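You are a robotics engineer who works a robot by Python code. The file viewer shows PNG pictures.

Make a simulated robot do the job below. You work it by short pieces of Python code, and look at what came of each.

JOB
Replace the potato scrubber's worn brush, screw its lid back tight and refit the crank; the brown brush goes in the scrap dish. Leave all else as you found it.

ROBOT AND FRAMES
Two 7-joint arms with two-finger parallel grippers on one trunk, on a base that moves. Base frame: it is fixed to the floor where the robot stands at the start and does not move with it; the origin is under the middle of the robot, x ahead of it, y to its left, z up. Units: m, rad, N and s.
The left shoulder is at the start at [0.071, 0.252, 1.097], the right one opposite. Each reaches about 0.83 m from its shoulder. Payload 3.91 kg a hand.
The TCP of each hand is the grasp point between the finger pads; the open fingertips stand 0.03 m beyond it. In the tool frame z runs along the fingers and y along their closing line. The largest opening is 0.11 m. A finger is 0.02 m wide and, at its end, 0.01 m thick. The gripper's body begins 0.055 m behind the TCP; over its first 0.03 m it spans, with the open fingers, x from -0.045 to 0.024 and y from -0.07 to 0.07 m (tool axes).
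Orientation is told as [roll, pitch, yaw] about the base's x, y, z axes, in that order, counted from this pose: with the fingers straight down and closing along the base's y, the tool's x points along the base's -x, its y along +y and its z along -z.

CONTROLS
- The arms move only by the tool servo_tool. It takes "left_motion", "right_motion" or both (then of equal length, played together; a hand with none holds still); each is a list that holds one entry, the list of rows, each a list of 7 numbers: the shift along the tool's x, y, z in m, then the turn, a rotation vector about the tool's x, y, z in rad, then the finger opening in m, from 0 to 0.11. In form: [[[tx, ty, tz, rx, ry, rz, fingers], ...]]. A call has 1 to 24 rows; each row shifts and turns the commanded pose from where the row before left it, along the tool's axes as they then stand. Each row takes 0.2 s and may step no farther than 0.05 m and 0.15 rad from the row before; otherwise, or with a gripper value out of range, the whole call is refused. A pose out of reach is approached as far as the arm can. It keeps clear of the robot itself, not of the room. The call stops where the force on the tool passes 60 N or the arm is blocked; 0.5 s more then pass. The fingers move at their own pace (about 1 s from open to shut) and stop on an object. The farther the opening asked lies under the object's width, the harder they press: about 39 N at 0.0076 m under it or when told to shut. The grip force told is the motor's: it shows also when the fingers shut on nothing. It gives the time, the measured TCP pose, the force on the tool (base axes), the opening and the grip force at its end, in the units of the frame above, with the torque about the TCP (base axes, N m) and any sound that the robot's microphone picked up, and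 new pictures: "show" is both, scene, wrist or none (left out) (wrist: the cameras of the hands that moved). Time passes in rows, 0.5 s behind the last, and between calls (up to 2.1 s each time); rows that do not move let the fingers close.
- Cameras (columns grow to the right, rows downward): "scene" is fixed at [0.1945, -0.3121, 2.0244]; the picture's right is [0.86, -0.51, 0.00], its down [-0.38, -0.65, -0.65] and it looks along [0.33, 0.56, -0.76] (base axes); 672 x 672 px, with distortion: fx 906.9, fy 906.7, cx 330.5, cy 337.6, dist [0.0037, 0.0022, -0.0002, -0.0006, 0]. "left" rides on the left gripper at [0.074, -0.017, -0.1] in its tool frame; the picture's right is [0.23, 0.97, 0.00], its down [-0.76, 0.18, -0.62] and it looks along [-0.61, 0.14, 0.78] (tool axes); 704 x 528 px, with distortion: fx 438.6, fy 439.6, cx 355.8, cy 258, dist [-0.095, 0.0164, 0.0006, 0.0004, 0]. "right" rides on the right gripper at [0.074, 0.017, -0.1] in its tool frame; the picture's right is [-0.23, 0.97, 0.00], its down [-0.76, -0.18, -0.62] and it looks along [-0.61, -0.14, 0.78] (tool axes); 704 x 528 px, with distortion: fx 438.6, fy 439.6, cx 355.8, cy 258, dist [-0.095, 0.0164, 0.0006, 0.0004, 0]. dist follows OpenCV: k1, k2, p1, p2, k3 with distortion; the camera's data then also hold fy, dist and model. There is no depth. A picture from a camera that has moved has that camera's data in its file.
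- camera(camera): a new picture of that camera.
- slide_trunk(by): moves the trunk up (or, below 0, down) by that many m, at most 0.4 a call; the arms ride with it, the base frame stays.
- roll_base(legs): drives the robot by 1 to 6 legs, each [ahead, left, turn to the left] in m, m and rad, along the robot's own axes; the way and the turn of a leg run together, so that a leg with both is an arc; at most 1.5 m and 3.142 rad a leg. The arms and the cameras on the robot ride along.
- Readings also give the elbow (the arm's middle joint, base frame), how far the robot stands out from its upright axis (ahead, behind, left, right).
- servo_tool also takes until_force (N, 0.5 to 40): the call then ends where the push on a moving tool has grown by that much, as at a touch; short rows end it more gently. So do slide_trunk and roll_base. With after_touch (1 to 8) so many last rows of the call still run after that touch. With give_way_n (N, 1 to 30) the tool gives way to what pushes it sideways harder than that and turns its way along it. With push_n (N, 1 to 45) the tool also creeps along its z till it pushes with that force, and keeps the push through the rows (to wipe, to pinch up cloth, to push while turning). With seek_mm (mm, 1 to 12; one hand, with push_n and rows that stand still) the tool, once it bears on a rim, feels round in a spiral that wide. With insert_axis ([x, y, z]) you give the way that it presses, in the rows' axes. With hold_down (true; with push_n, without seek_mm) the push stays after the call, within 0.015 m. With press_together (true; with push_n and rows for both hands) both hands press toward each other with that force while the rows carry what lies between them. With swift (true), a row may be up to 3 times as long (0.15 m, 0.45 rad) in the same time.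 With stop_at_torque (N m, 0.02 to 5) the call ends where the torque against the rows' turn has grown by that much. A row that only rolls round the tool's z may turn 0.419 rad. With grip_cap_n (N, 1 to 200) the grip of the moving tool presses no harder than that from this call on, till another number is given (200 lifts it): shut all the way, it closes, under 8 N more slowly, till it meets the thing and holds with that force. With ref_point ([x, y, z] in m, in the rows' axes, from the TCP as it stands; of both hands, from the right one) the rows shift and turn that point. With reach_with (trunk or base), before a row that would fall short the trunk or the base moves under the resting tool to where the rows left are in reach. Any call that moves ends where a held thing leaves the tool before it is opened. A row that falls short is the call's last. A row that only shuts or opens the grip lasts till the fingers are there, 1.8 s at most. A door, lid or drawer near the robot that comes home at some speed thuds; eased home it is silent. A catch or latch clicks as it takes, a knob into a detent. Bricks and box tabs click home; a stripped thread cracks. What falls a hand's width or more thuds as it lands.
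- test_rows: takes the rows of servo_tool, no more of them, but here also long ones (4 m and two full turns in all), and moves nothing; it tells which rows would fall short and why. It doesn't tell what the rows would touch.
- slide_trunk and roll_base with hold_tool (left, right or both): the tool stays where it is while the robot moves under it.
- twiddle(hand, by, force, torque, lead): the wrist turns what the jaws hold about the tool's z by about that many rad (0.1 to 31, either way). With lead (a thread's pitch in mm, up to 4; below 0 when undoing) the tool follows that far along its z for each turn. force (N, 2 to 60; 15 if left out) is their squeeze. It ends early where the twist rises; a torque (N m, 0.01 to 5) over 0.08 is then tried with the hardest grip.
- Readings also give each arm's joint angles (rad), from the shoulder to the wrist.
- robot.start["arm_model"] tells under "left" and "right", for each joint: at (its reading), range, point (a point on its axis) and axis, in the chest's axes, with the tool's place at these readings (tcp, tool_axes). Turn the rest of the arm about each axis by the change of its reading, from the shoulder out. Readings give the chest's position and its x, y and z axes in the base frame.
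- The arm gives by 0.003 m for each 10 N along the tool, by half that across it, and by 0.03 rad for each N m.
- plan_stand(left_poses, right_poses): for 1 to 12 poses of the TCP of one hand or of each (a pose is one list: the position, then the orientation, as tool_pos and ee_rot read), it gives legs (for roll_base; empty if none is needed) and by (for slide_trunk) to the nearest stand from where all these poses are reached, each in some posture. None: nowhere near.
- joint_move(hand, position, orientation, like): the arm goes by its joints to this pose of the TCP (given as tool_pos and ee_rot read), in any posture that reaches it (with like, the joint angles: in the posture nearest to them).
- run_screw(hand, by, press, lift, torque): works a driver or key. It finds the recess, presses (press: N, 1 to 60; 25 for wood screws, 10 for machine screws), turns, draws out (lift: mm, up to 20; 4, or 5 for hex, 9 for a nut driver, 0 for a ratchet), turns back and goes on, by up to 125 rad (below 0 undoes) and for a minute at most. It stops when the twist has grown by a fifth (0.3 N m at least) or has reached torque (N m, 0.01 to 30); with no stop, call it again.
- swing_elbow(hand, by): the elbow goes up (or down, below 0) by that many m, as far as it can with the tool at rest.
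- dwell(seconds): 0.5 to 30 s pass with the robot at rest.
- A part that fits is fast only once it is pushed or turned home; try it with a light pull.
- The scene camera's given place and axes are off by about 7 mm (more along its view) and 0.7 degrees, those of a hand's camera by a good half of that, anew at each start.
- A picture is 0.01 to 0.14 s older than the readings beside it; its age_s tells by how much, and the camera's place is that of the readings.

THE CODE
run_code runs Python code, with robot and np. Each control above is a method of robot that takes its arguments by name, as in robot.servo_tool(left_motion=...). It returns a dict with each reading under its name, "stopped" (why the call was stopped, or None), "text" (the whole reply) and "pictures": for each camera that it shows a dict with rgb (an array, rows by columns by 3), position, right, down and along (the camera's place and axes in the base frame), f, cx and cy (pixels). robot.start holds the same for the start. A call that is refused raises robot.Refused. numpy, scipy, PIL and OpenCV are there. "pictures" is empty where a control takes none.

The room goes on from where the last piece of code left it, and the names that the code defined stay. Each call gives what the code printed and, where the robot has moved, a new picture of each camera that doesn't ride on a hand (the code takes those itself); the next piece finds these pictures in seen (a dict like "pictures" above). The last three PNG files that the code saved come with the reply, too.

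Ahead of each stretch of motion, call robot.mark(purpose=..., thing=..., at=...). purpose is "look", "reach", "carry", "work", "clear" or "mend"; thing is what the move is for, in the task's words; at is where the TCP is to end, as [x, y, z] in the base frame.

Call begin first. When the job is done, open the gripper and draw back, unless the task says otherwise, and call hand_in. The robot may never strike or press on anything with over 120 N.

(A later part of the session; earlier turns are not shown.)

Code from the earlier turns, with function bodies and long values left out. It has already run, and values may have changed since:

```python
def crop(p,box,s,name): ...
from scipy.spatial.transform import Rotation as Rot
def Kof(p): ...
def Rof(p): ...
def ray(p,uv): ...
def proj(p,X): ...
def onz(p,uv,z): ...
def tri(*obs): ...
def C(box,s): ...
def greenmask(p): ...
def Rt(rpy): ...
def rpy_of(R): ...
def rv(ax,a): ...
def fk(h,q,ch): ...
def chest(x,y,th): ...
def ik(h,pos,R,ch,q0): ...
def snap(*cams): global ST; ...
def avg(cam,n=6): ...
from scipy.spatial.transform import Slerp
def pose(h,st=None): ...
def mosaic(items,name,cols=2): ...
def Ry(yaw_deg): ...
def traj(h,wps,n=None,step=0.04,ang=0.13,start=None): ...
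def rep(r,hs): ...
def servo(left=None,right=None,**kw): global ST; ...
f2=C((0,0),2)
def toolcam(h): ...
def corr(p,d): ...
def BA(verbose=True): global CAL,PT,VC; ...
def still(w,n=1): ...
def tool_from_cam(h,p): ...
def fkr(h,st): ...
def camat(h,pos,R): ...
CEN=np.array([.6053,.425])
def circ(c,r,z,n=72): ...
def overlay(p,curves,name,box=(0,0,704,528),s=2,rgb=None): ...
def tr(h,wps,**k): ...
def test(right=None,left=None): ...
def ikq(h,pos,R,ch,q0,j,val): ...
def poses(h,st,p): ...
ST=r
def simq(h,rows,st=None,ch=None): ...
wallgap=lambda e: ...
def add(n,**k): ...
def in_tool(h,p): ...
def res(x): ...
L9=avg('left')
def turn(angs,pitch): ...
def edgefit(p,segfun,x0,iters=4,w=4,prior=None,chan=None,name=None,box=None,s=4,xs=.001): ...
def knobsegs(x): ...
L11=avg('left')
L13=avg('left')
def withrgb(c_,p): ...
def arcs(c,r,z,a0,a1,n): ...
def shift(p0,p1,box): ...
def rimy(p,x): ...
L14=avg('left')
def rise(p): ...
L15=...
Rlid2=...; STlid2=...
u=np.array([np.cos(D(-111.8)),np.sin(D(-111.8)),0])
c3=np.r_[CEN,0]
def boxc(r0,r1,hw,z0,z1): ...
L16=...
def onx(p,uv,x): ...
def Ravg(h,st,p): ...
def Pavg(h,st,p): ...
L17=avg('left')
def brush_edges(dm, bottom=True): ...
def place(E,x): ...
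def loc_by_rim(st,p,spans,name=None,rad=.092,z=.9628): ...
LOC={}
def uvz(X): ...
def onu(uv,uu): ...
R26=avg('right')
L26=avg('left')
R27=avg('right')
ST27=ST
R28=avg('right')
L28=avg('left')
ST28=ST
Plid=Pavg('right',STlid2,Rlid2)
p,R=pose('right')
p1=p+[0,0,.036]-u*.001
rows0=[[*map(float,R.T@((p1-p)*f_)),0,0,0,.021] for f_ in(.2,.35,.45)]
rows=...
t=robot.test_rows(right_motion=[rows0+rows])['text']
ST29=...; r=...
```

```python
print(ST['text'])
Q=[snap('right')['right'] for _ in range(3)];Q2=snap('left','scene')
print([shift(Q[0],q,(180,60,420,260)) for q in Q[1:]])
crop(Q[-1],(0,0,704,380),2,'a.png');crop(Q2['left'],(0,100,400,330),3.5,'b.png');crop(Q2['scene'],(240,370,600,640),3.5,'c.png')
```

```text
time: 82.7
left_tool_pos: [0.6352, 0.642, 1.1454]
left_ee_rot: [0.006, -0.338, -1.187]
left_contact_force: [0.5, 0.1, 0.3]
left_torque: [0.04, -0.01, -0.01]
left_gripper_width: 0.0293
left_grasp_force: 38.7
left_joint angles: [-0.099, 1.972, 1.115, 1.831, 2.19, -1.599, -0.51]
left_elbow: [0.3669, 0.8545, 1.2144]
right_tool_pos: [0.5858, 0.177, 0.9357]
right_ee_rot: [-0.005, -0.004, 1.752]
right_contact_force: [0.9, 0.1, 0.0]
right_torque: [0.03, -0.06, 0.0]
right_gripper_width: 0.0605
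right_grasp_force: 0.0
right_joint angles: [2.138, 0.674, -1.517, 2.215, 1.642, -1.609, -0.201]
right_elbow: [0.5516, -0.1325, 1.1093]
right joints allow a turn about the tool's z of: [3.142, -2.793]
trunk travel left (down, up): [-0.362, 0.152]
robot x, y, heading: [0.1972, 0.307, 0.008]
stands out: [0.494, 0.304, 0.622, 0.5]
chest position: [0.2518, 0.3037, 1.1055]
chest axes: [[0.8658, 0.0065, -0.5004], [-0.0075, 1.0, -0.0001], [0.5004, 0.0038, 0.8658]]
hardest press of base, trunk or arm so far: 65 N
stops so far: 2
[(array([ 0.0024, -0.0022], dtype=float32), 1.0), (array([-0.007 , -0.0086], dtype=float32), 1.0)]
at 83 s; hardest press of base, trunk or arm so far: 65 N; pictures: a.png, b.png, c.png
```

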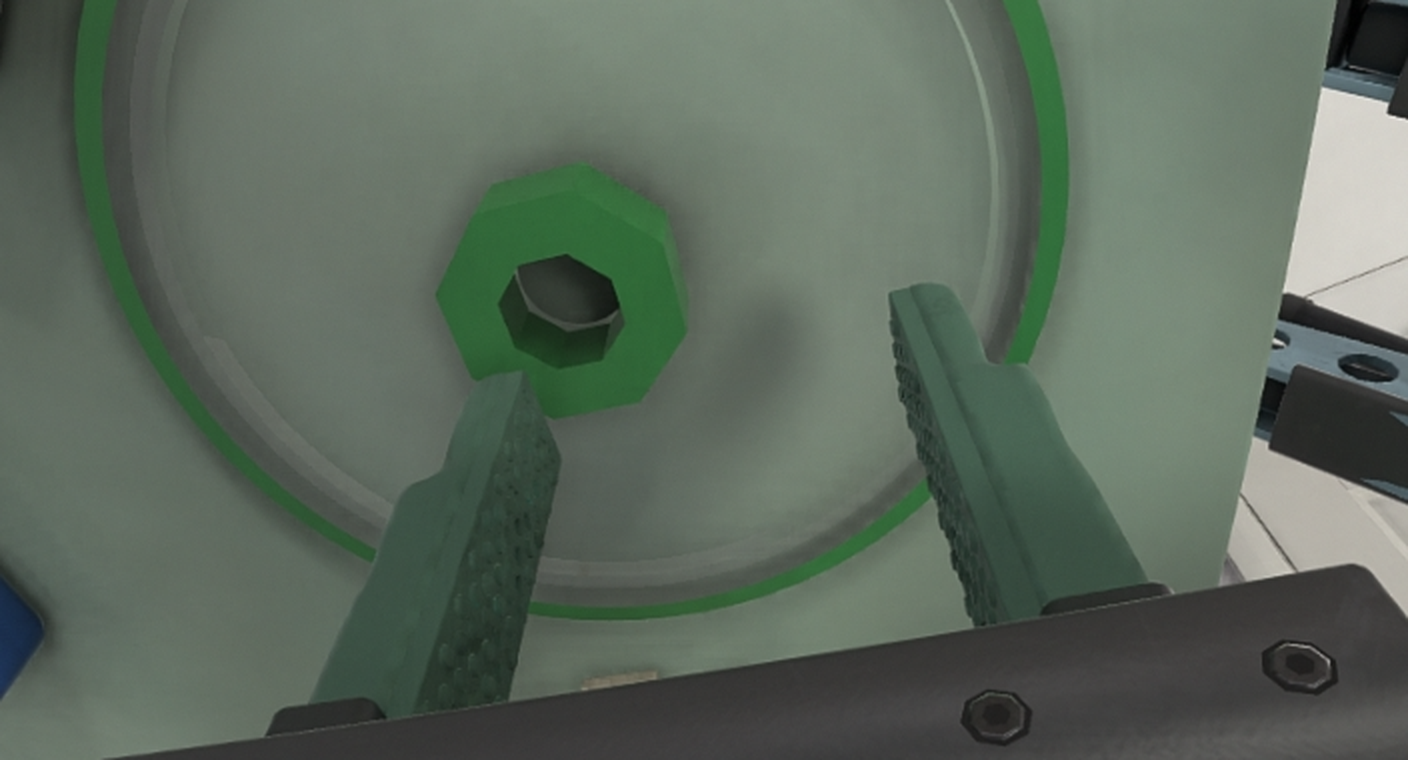

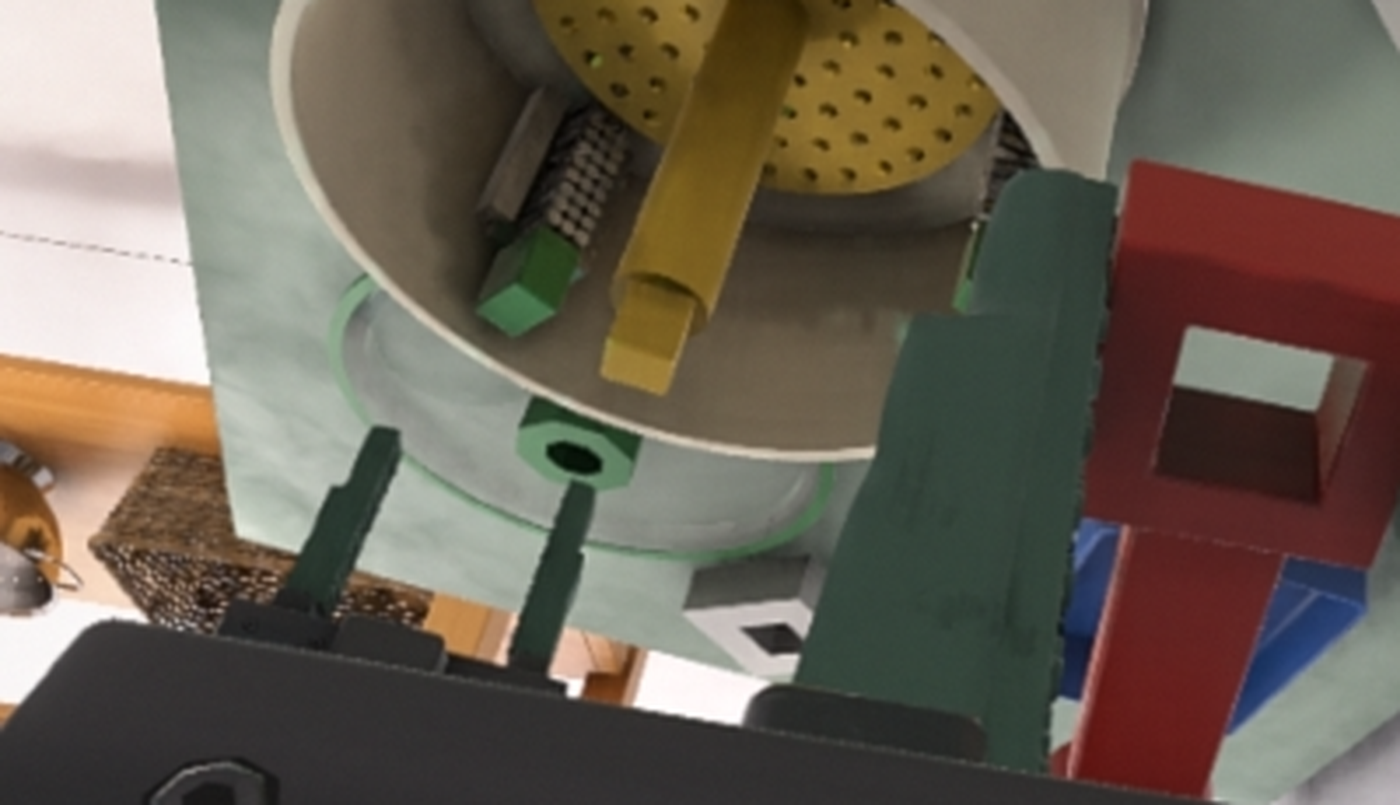

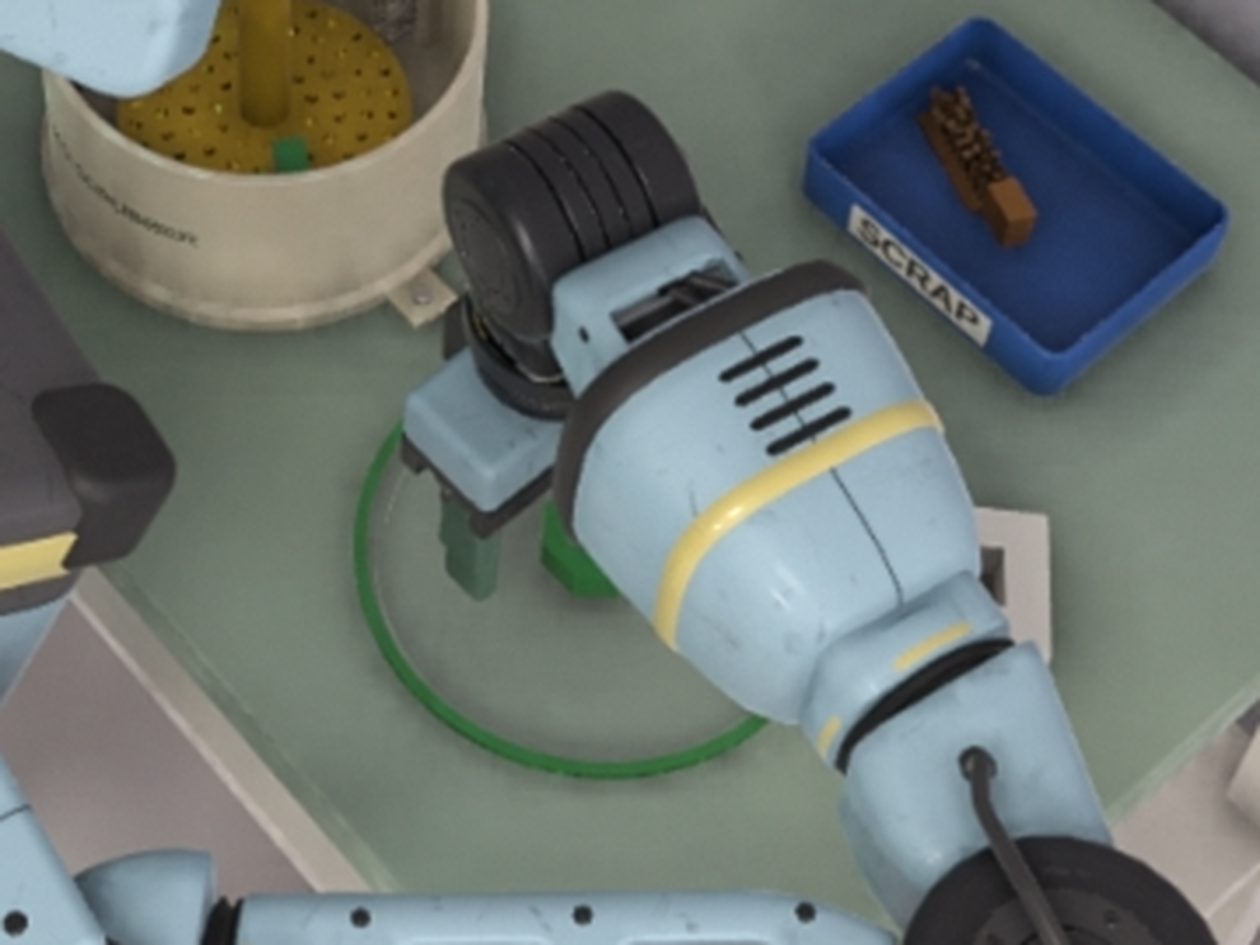

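```python
R30=avg('right');tc=in_tool('right',R30);x0=onz(tc,f2(561,310),.0507);print(x0)
def knobsegs2(x):
    t=x[3]-np.arange(9)*np.pi/4;T=np.c_[.024*np.cos(t),.024*np.sin(t),np.zeros(9)]+x[:3];B=T+[0,0,.015]
    return [(T[1],T[2]),(T[2],T[3]),(T[4],T[5]),(T[5],T[6]),(B[0],B[1]),(B[7],B[8])]
xk,e=edgefit(tc,knobsegs2,np.r_[x0,.39],name='a.png',box=(190,50,400,250),s=5,w=5);print(xk,e)
xk,e=edgefit(tc,knobsegs2,np.r_[x0,.39],prior=lambda x:[(x[2]-.0507)/1e-5],w=5);print(xk,e)
print(edgefit(in_tool('right',Rlid2),knobsegs2,[0,0,.016,.39]))
print(Pavg('right',ST29,R30),Plid,np.degrees(rpy_of(Ravg('right',ST29,R30))))
```

```text
right frame diff 0.8988894628099173
[ 0.0098 -0.0271  0.0507]
[ 0.0092 -0.0272  0.051   0.4002] 0.10120817148492127
[ 0.0093 -0.0271  0.0507  0.3995] 0.1050088855489578
(array([0.    , 0.0001, 0.0159, 0.3973]), np.float64(0.28818536948254947))
[0.587  0.1772 0.9348] [0.5855 0.1753 0.9003] [ -0.3123  -0.2031 100.3427]
at 83 s; hardest press of base, trunk or arm so far: 65 N; pictures: a.png
```

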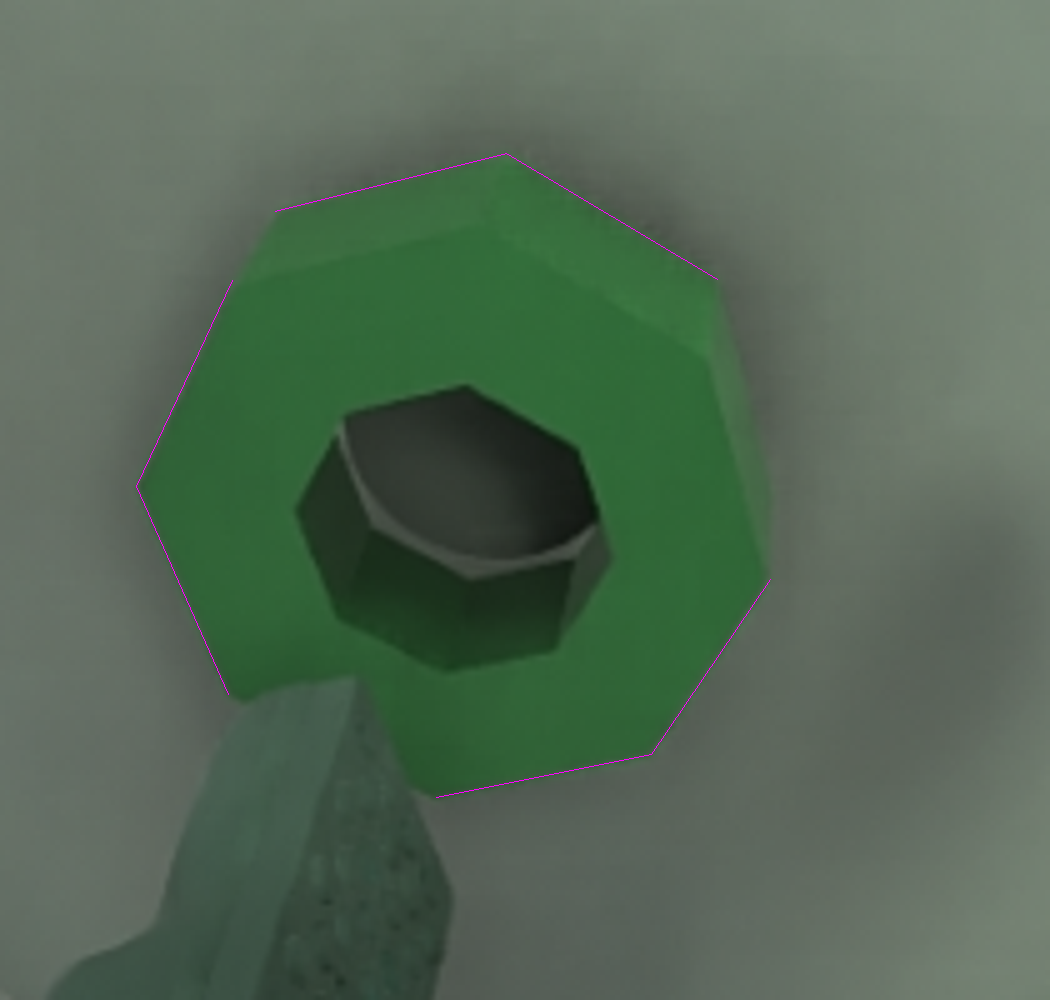

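```python
p=Pavg('right',ST29,R30);R=Ravg('right',ST29,R30);kn=p+R@np.array([.0093,-.0272,.0508]);tg4=kn+[0,0,.0162]
robot.mark(purpose="reach",thing="lid",at=list(map(float,tg4)))
rows=traj('right',[(tg4+[0,0,.024],Ry(100.1),.06),(tg4,Ry(100.1),.06)],start=(p,R),step=.013)
r=servo(right=rows);R31=avg('right',3);ST31=ST
xk,e=edgefit(in_tool('right',R31),knobsegs,[0,0,.016,.39],name='a.png',box=(250,90,460,290),s=4,w=6);print(xk,e,np.degrees(rpy_of(Ravg('right',ST31,R31))))
if abs(xk[0])<.0012 and abs(xk[1])<.002 and e<.7:
    r=servo(right=still(0,2));R32=avg('right');ST32=ST
    XK,e=edgefit(in_tool('right',R32),knobsegs,[0,0,.016,.39],name='a.png',box=(250,90,460,290),s=4,w=6);print(XK,e,np.degrees(rpy_of(Ravg('right',ST32,R32))))
```

```text
t 84.6 stopped: None
  right [0.6156, 0.1722, 0.9001] [ 0.    0.11 99.81] F [-0.8, 0.9, 0.2] T [-0.01, -0.03, 0.0] w 0.0608 0.0 q [2.077, 0.67, -1.58, 2.117, 1.552, -1.564, -0.286]
  * right joints allow a turn about the tool's z of [3.316, -2.618]
  * hardest press of base, trunk or arm so far 65 N
  * stops so far 2
right frame diff 9.13542204717631
[-0.001   0.0001  0.0154  0.3943] 0.3047551399558368 [ 0.0651  0.1268 99.7618]
t 85.6 stopped: None
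  right [0.6157, 0.1723, 0.9002] [ 0.    0.11 99.81] F [0.1, 0.0, 0.4] T [-0.02, 0.0, 0.02] w 0.0437 38.6 q [2.077, 0.67, -1.578, 2.117, 1.552, -1.564, -0.288]
  * left_mean force [-0.01, 0.1, -0.67]
  * right_mean force [-0.27, 0.06, 0.38]
  * right joints allow a turn about the tool's z of [3.316, -2.618]
  * hardest press of base, trunk or arm so far 65 N
  * stops so far 2
right frame diff 1.2513271923783287
[-0.0009 -0.      0.0154  0.3927] 0.4403033378326372 [ 0.0452  0.0943 99.8205]
at 86 s; hardest press of base, trunk or arm so far: 65 N; pictures: scene, a.png
```

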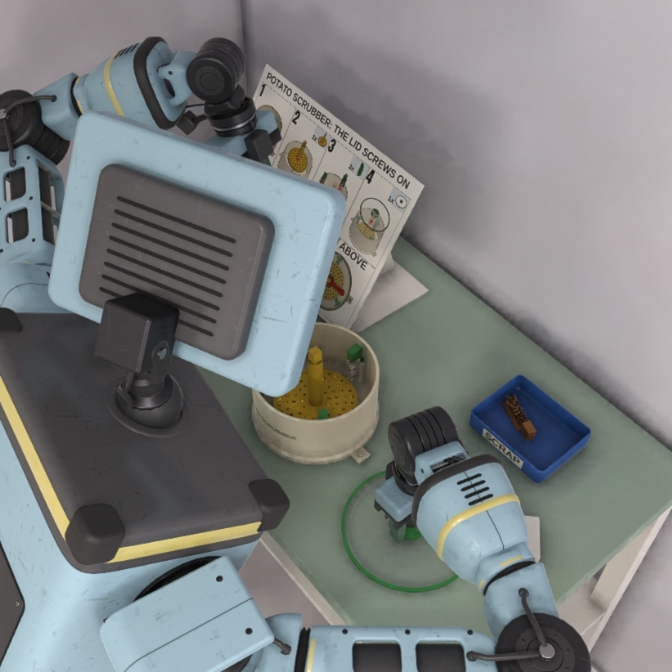

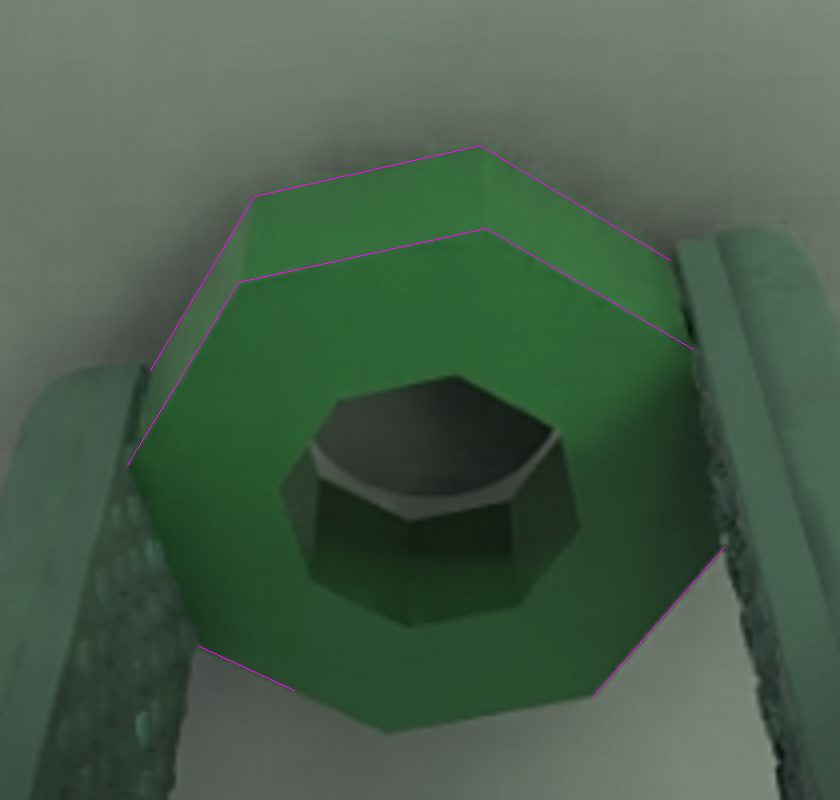

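```python
E=np.array([-.0009,.0001,0]);Y0=155
tgt=np.r_[CEN,1.05]-Ry(Y0)@E
robot.mark(purpose="carry",thing="lid",at=[*CEN,1.003])
p=Pavg('right',ST32,R32);R=Ravg('right',ST32,R32)
rows=traj('right',[(p+[0,0,.04],R,0),(p+[-.002,.012,.12],Ry(108),0),([.61,.27,1.082],Ry(128),0),([.606,.39,1.082],Ry(150),0),(tgt,Ry(Y0),0)],start=(p,R),step=.033)
t=robot.test_rows(right_motion=[rows])['text'];print(len(rows),t)
if 'every row' in t:
    r=servo(right=rows);R33=avg('right');L33=avg('left');ST33=ST;poses('right',ST33,R33)
    crop(L33,(50,0,400,300),3.5,'b.png');crop(R33,(0,0,704,380),2,'a.png')
    print(edgefit(in_tool('right',R33),knobsegs,XK))
```

```text
14 every row is in reach
t 88.8 stopped: None
  right [0.6068, 0.4239, 1.0516] [ -0.29  -0.17 154.99] F [0.1, 0.1, -2.7] T [0.0, -0.02, -0.02] w 0.0437 39.1 q [2.358, -0.106, -1.419, 1.442, 1.82, -1.717, -1.11]
  * right joints allow a turn about the tool's z of [4.363, -1.92]
  * hardest press of base, trunk or arm so far 65 N
  * stops so far 2
right frame diff 10.081937091081267
left frame diff 3.169621463211662
right [0.6068 0.4239 1.0516] [0.6061 0.4248 1.0516] [0.6057 0.4233 1.0522]
(array([-0.001 , -0.    ,  0.0154,  0.3972]), np.float64(0.34924666093756646))
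at 89 s; hardest press of base, trunk or arm so far: 65 N; pictures: scene, b.png, a.png
```

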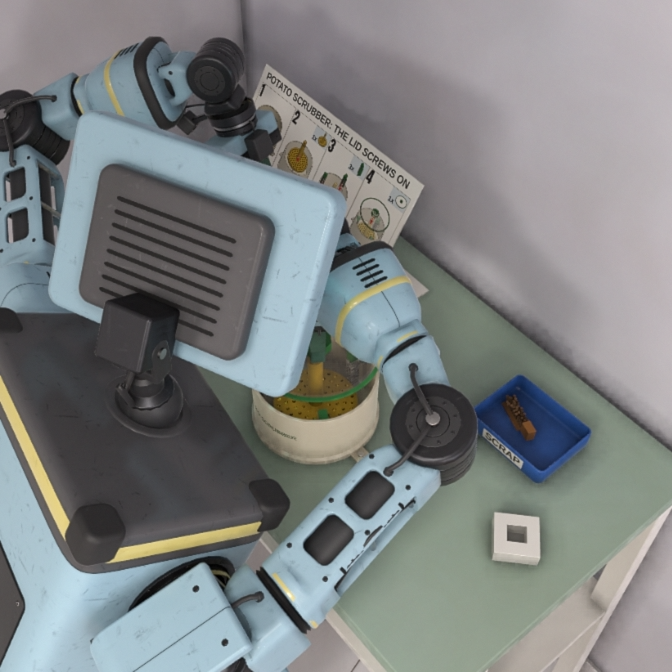

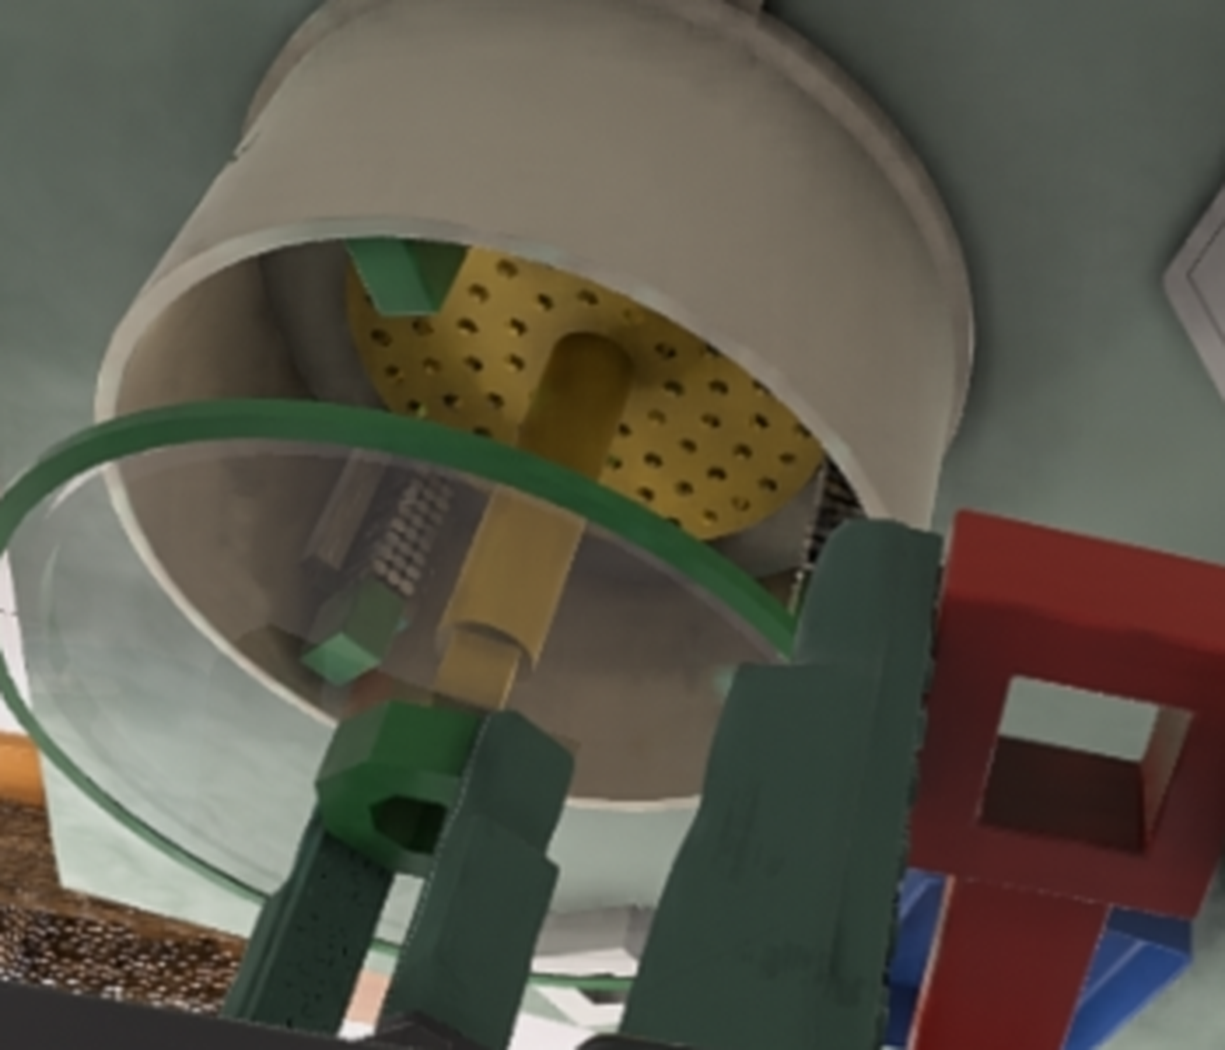

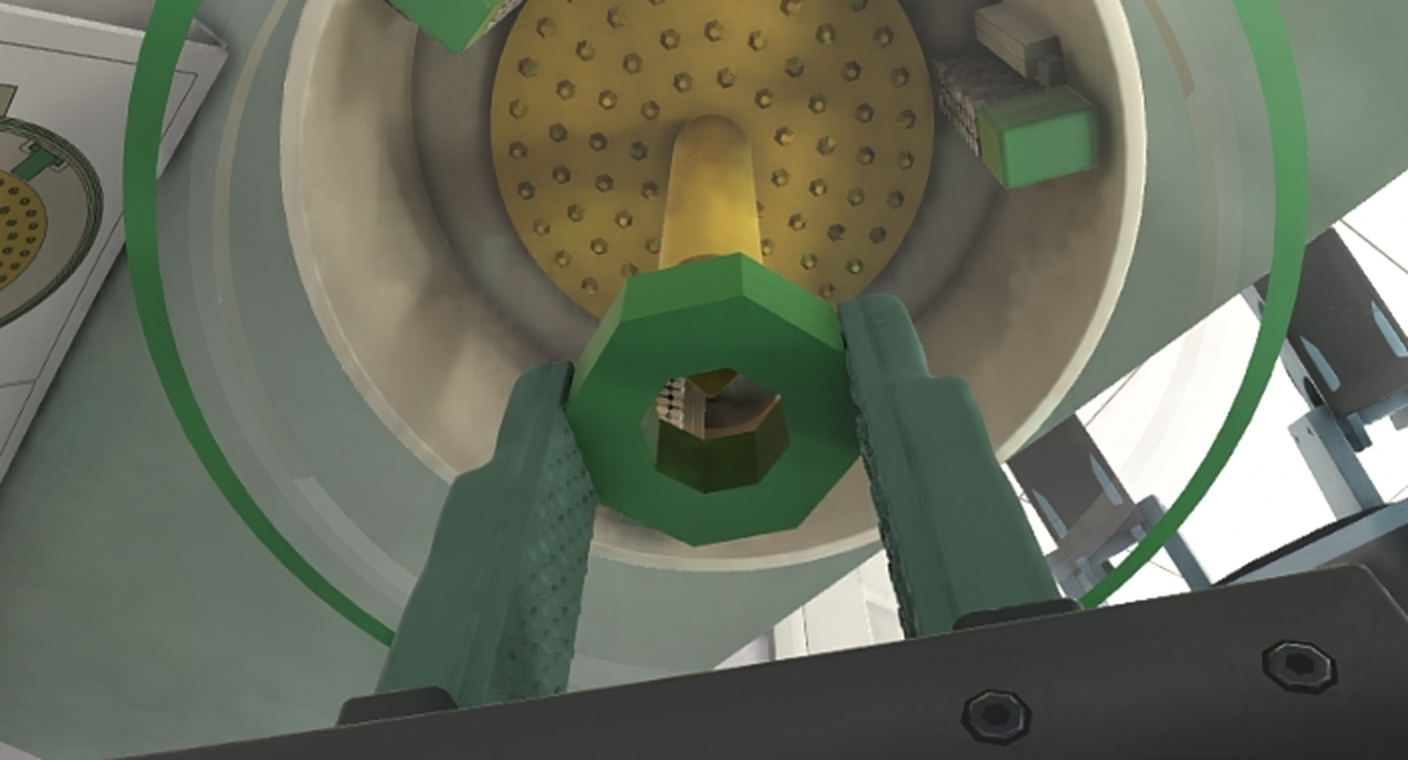

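```python
R=Ravg('right',ST33,R33);p0=Pavg('right',ST33,R33);cam=camat('right',p0,R);cam['rgb']=R33['rgb']
def segs(x):
    out=[]
    for a0,a1 in[(-100,-35),(-12,22),(58,115)]: out+=arcs(CEN-x[:2],x[2],.9628,Y0+a0,Y0+a1,int((a1-a0)/4))
    return out
x,e=edgefit(cam,segs,[0,0,.096],name='a.png',box=(100,0,620,320),s=2.5,w=3);print(x,e)
pA=p0+[x[0],x[1],0];print('lid axis by right cam',pA+R@(E+[0,0,.034])-c3,np.degrees(rpy_of(R)))
def lidfit(pic,z0,name=None,z_fix=None):
    s_=shift(L9,pic,(290,10,400,125))[0];c_=withrgb(VC['L8'],pic);c_['cx']=c_['cx']+float(s_[0]);c_['cy']=c_['cy']+float(s_[1])
    return edgefit(c_,lambda x:arcs(CEN+x[:2],.0975,x[2]-.004,45,140,24)+arcs(CEN+x[:2],.0975,x[2],175,232,14),[0,0,z0],w=3,name=name,box=(30,30,330,300),s=4)
for nm,pic,z0 in[('9',L9,.967),('11',L11,.9695),('13',L13,.9705),('14',L14,.972),('33',L33,1.0205)]:print(nm,lidfit(pic,z0,'b.png'))
```

```text
[ 0.0007 -0.0011  0.0964] 0.10349867031512783
lid axis by right cam [ 0.0007 -0.0016  1.0178] [ -0.275   -0.1762 154.9705]
9 (array([0.    , 0.0034, 0.9695]), np.float64(0.09915997931135045))
11 (array([-0.0001,  0.003 ,  0.9713]), np.float64(0.1003161258853272))
13 (array([-0.   ,  0.003,  0.972]), np.float64(0.10435189288186701))
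14 (array([0.0002, 0.0057, 0.9755]), np.float64(0.39288953266991516))
33 (array([ 0.0006, -0.0002,  1.0207]), np.float64(0.22296986726896345))
at 89 s; hardest press of base, trunk or arm so far: 65 N; pictures: a.png, b.png
```

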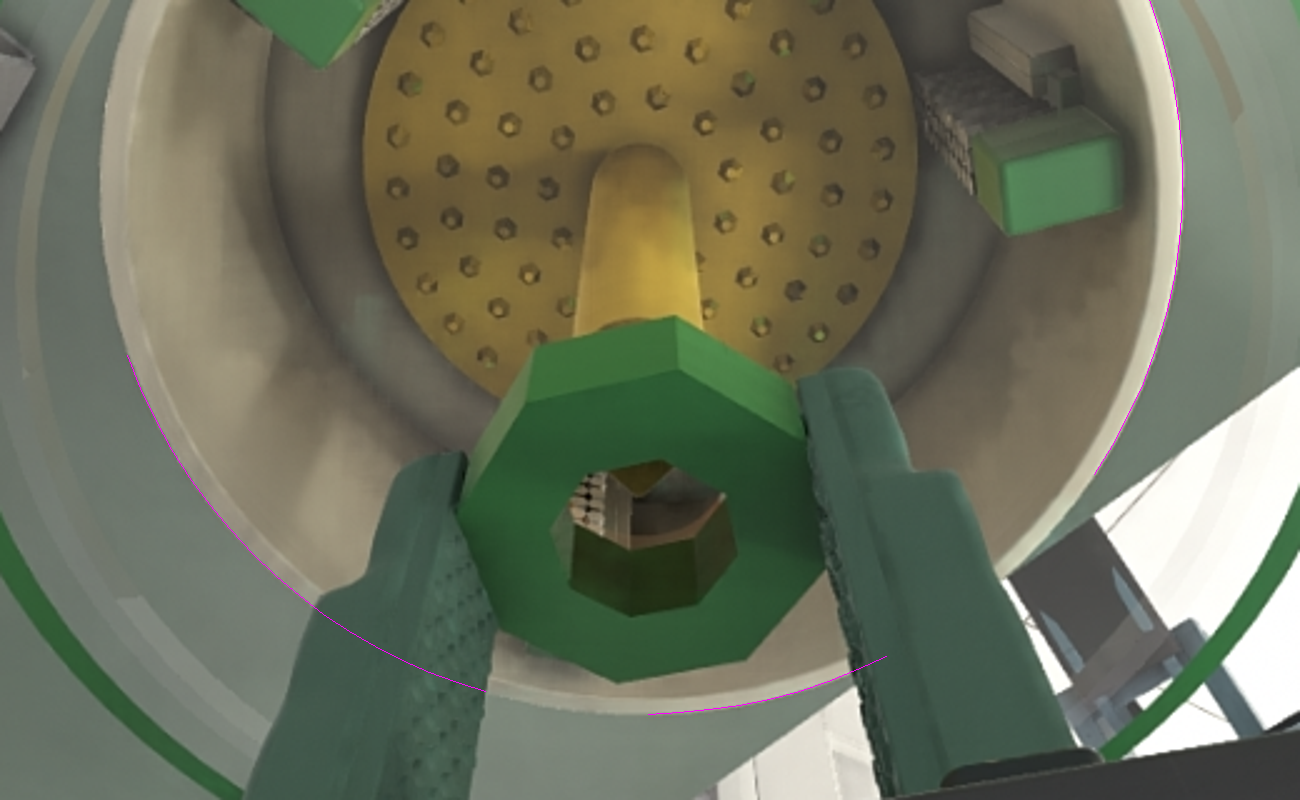

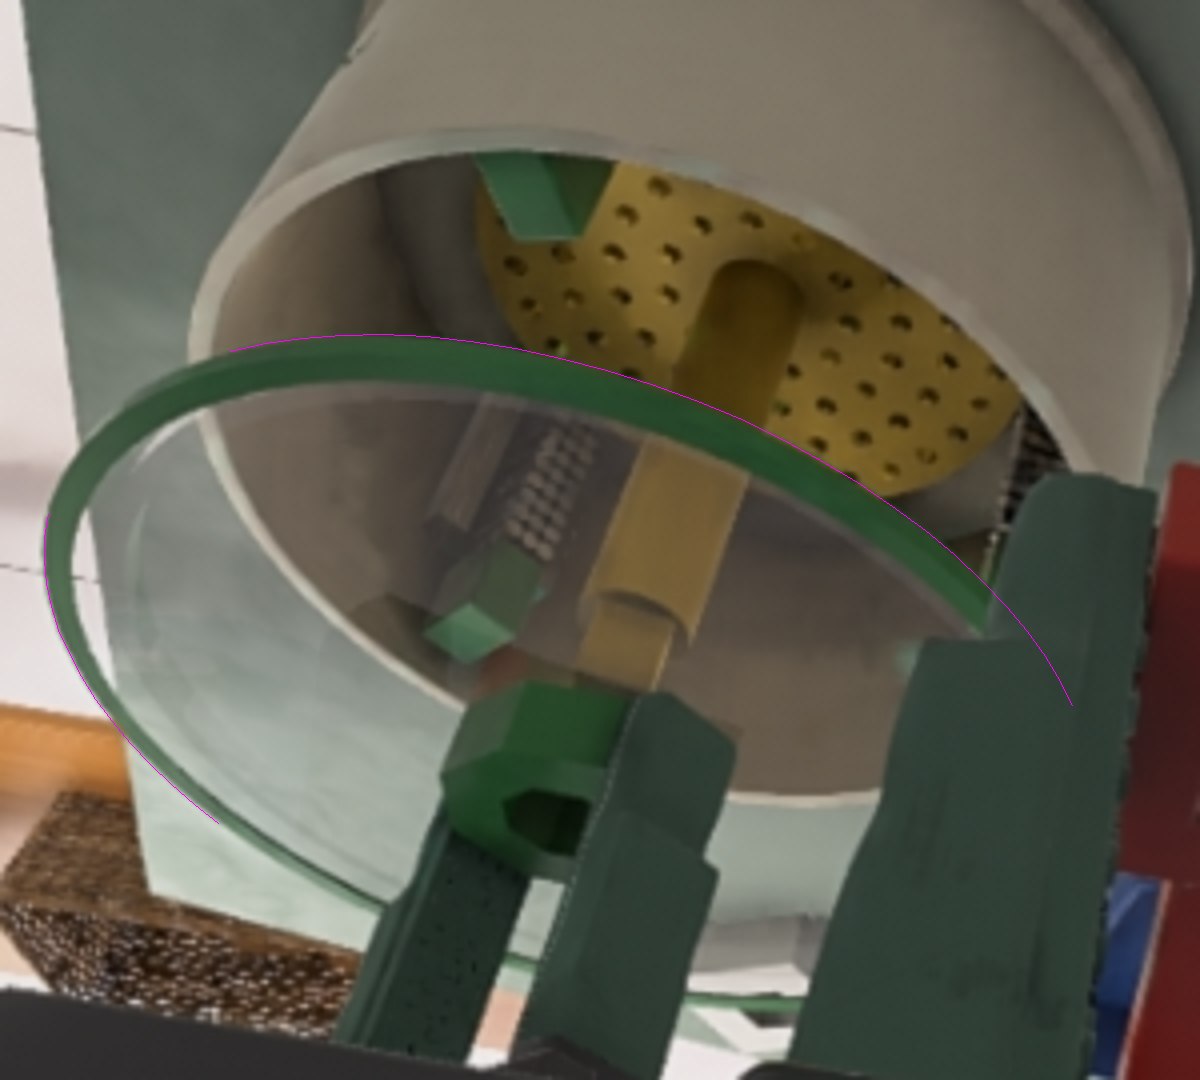

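```python
Rn=Slerp([0,1],Rot.from_matrix([R,Ry(Y0)]))(.75).as_matrix()
tg5=np.r_[CEN,1.0]-Rn@E+[0,.0001,0]
pts=[np.r_[tg5[:2]*.5+pA[:2]*.5,pA[2]-.004]]+[np.r_[tg5[:2],z] for z in list(np.arange(pA[2]-.008,1.007,-.0045))+list(np.arange(1.006,.9955,-.0015))]
rows=[];pp,RR=pA,R
for i,q in enumerate(pts):
    rows.append([float(x) for x in np.r_[RR.T@(q-pp),Rot.from_matrix(RR.T@Rn).as_rotvec(),0]]);pp,RR=q,Rn
r=servo(right=rows,until_force=6);R34=avg('right');L34=avg('left');ST34=ST;poses('right',ST34,R34)
print('rise',rise(L34),lidfit(L34,.971,'b.png'));crop(R34,(0,0,704,380),2,'a.png');print(edgefit(in_tool('right',R34),knobsegs,XK))
```

```text
t 91.0 stopped: stopped in row 8 (right hand): the force on the tool changed by as much as was asked; the commanded pose now lies on the row's line, as far along as the tool got
  right [0.6047, 0.4256, 1.0235] [  0.34   0.29 154.87] F [-0.1, -0.2, -1.2] T [0.03, -0.03, 0.05] w 0.0437 39.0 q [2.327, -0.112, -1.468, 1.47, 1.794, -1.674, -1.094]
  * right joints allow a turn about the tool's z of [4.363, -1.92]
  * hardest press of base, trunk or arm so far 65 N
  * stops so far 2
  * stopped in row 8 (right hand) the force on the tool changed by as much as was asked; the commanded pose now lies on the row's line, as far along as the tool got
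right frame diff 6.926347100264004
left frame diff 4.6619076058884295
right [0.6047 0.4256 1.0235] [0.6051 0.4263 1.0233] [0.6032 0.4264 1.0243]
rise 10.057416252457628 (array([ 0.0007, -0.0069,  0.9657]), np.float64(0.5573872370384777))
(array([-0.001 , -0.    ,  0.0155,  0.392 ]), np.float64(0.36407702253211793))
at 91 s; hardest press of base, trunk or arm so far: 65 N; pictures: scene, b.png, a.png
```

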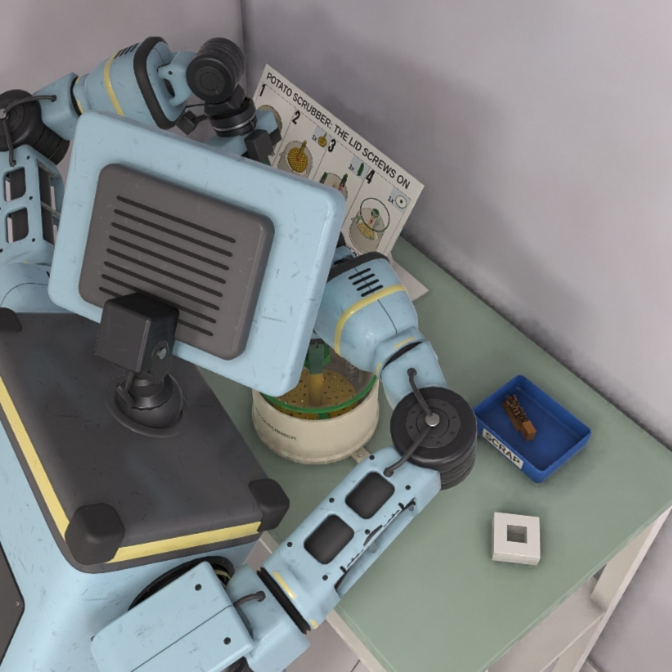

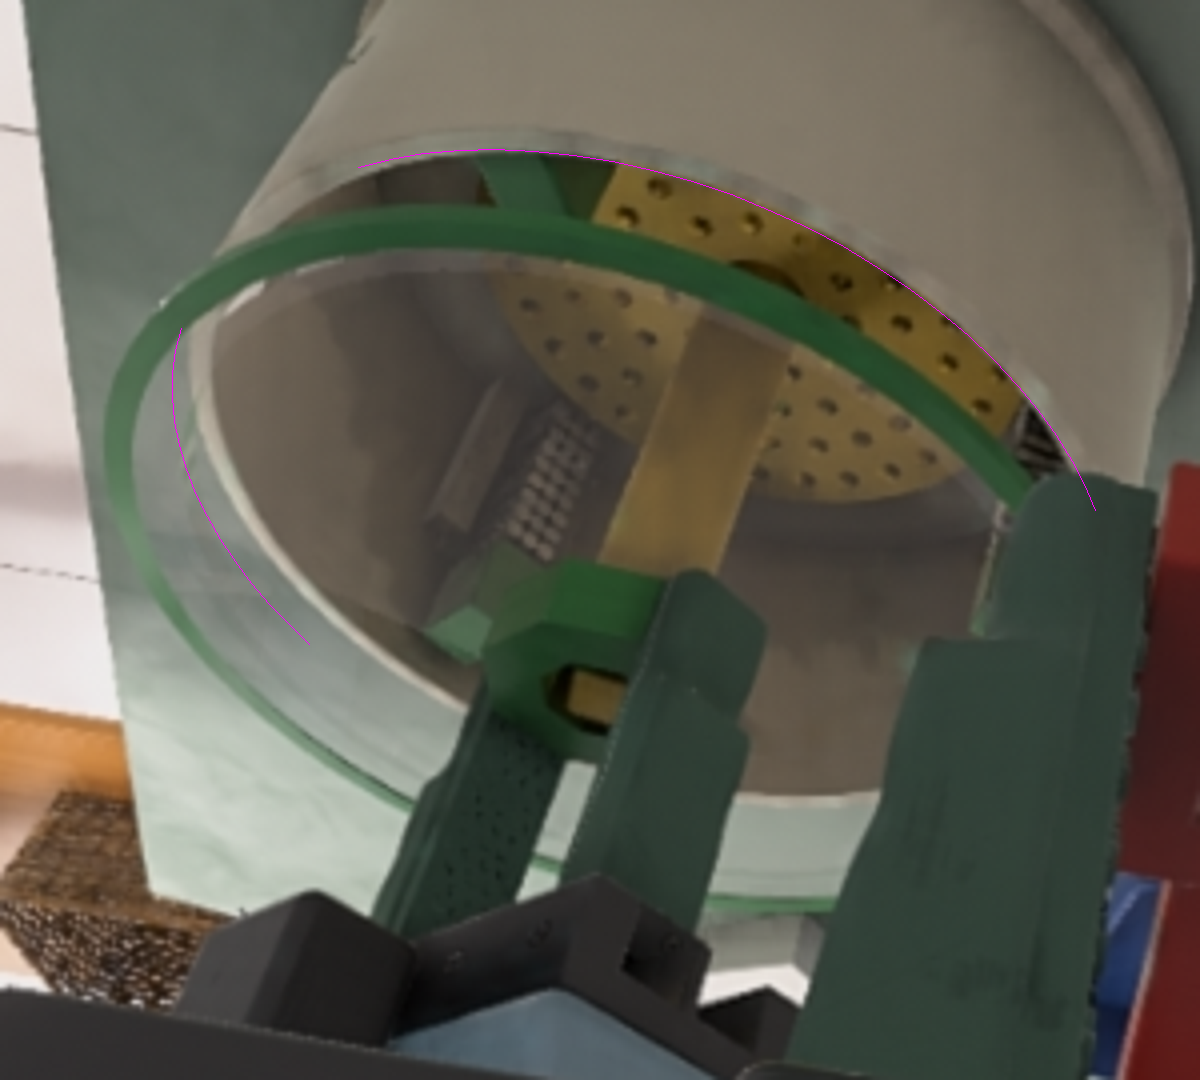

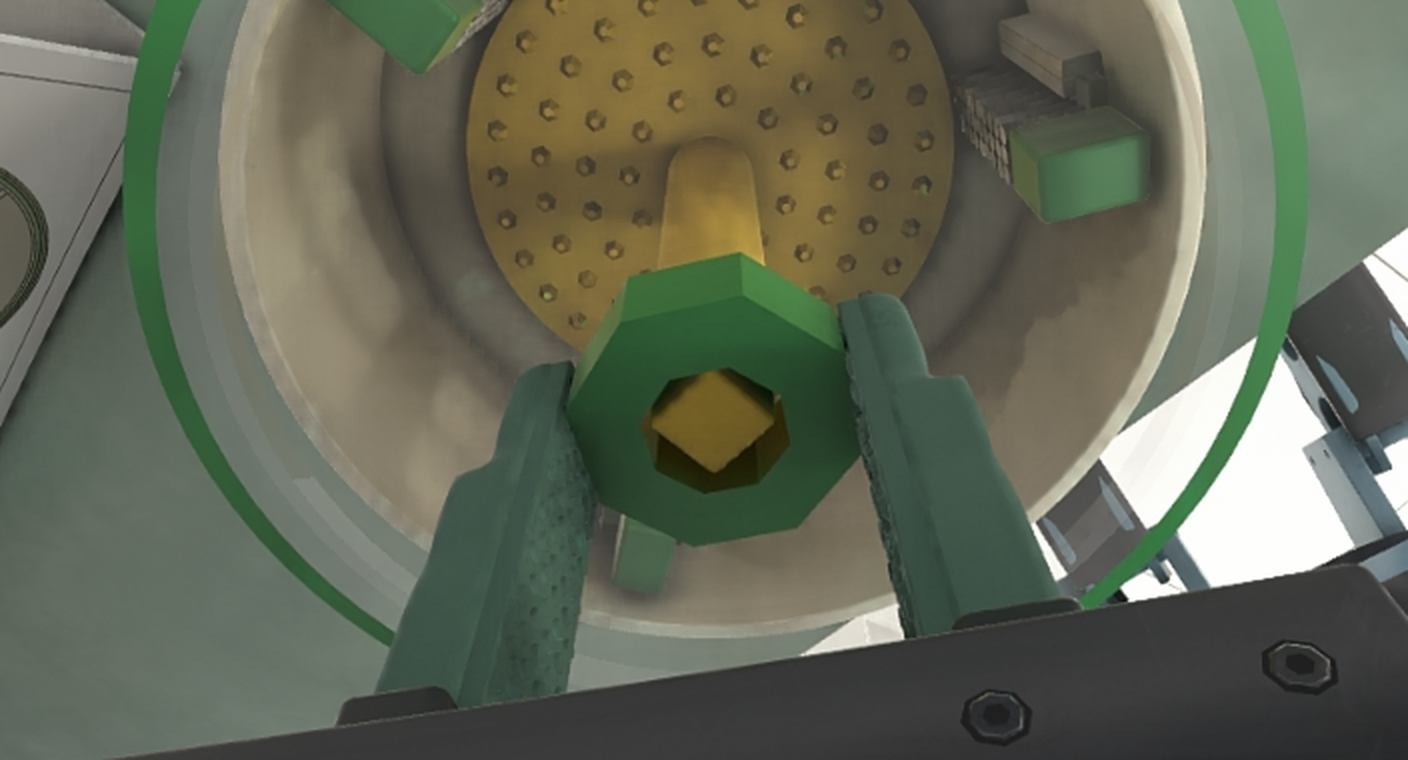

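```python
def lid_axis(st,pic,yaw,name=None):
    R=Ravg('right',st,pic);p0=Pavg('right',st,pic);cam=camat('right',p0,R);cam['rgb']=pic['rgb']
    def segs(x):
        out=[]
        for a0,a1 in[(-100,-48),(-8,26),(62,115)]: out+=arcs(CEN-x[:2],.0964,.9628-x[2],yaw+a0,yaw+a1,int((a1-a0)/4))
        return out
    x,e=edgefit(cam,segs,[0,0,0],name=name,box=(80,0,640,340),s=2.5,w=3);p=p0+x
    print('fit',x,e,'axis',p+R@(E+[0,0,.034])-c3,np.degrees(rpy_of(R)));return p,R
p,R=lid_axis(ST34,R34,155,'a.png')
print(lidfit(L34,.9935))
tc=in_tool('right',R34)
def sq(x,h=.00715):
    t=x[2]+np.arange(5)*np.pi/2;return np.c_[x[0]+h*2**.5*np.cos(t),x[1]+h*2**.5*np.sin(t),np.full(5,p[2]-1.0055)]
crop(R34,(310,170,410,260),11,'b.png')
```

```text
fit [ 0.0008 -0.0009  0.0005] 0.10613331233774181 axis [-0.0009  0.0003  0.9902] [  0.2753   0.3109 154.948 ]
(array([-0.0009,  0.0038,  0.9945]), np.float64(0.10192559462573623))
at 91 s; hardest press of base, trunk or arm so far: 65 N; pictures: a.png, b.png
```

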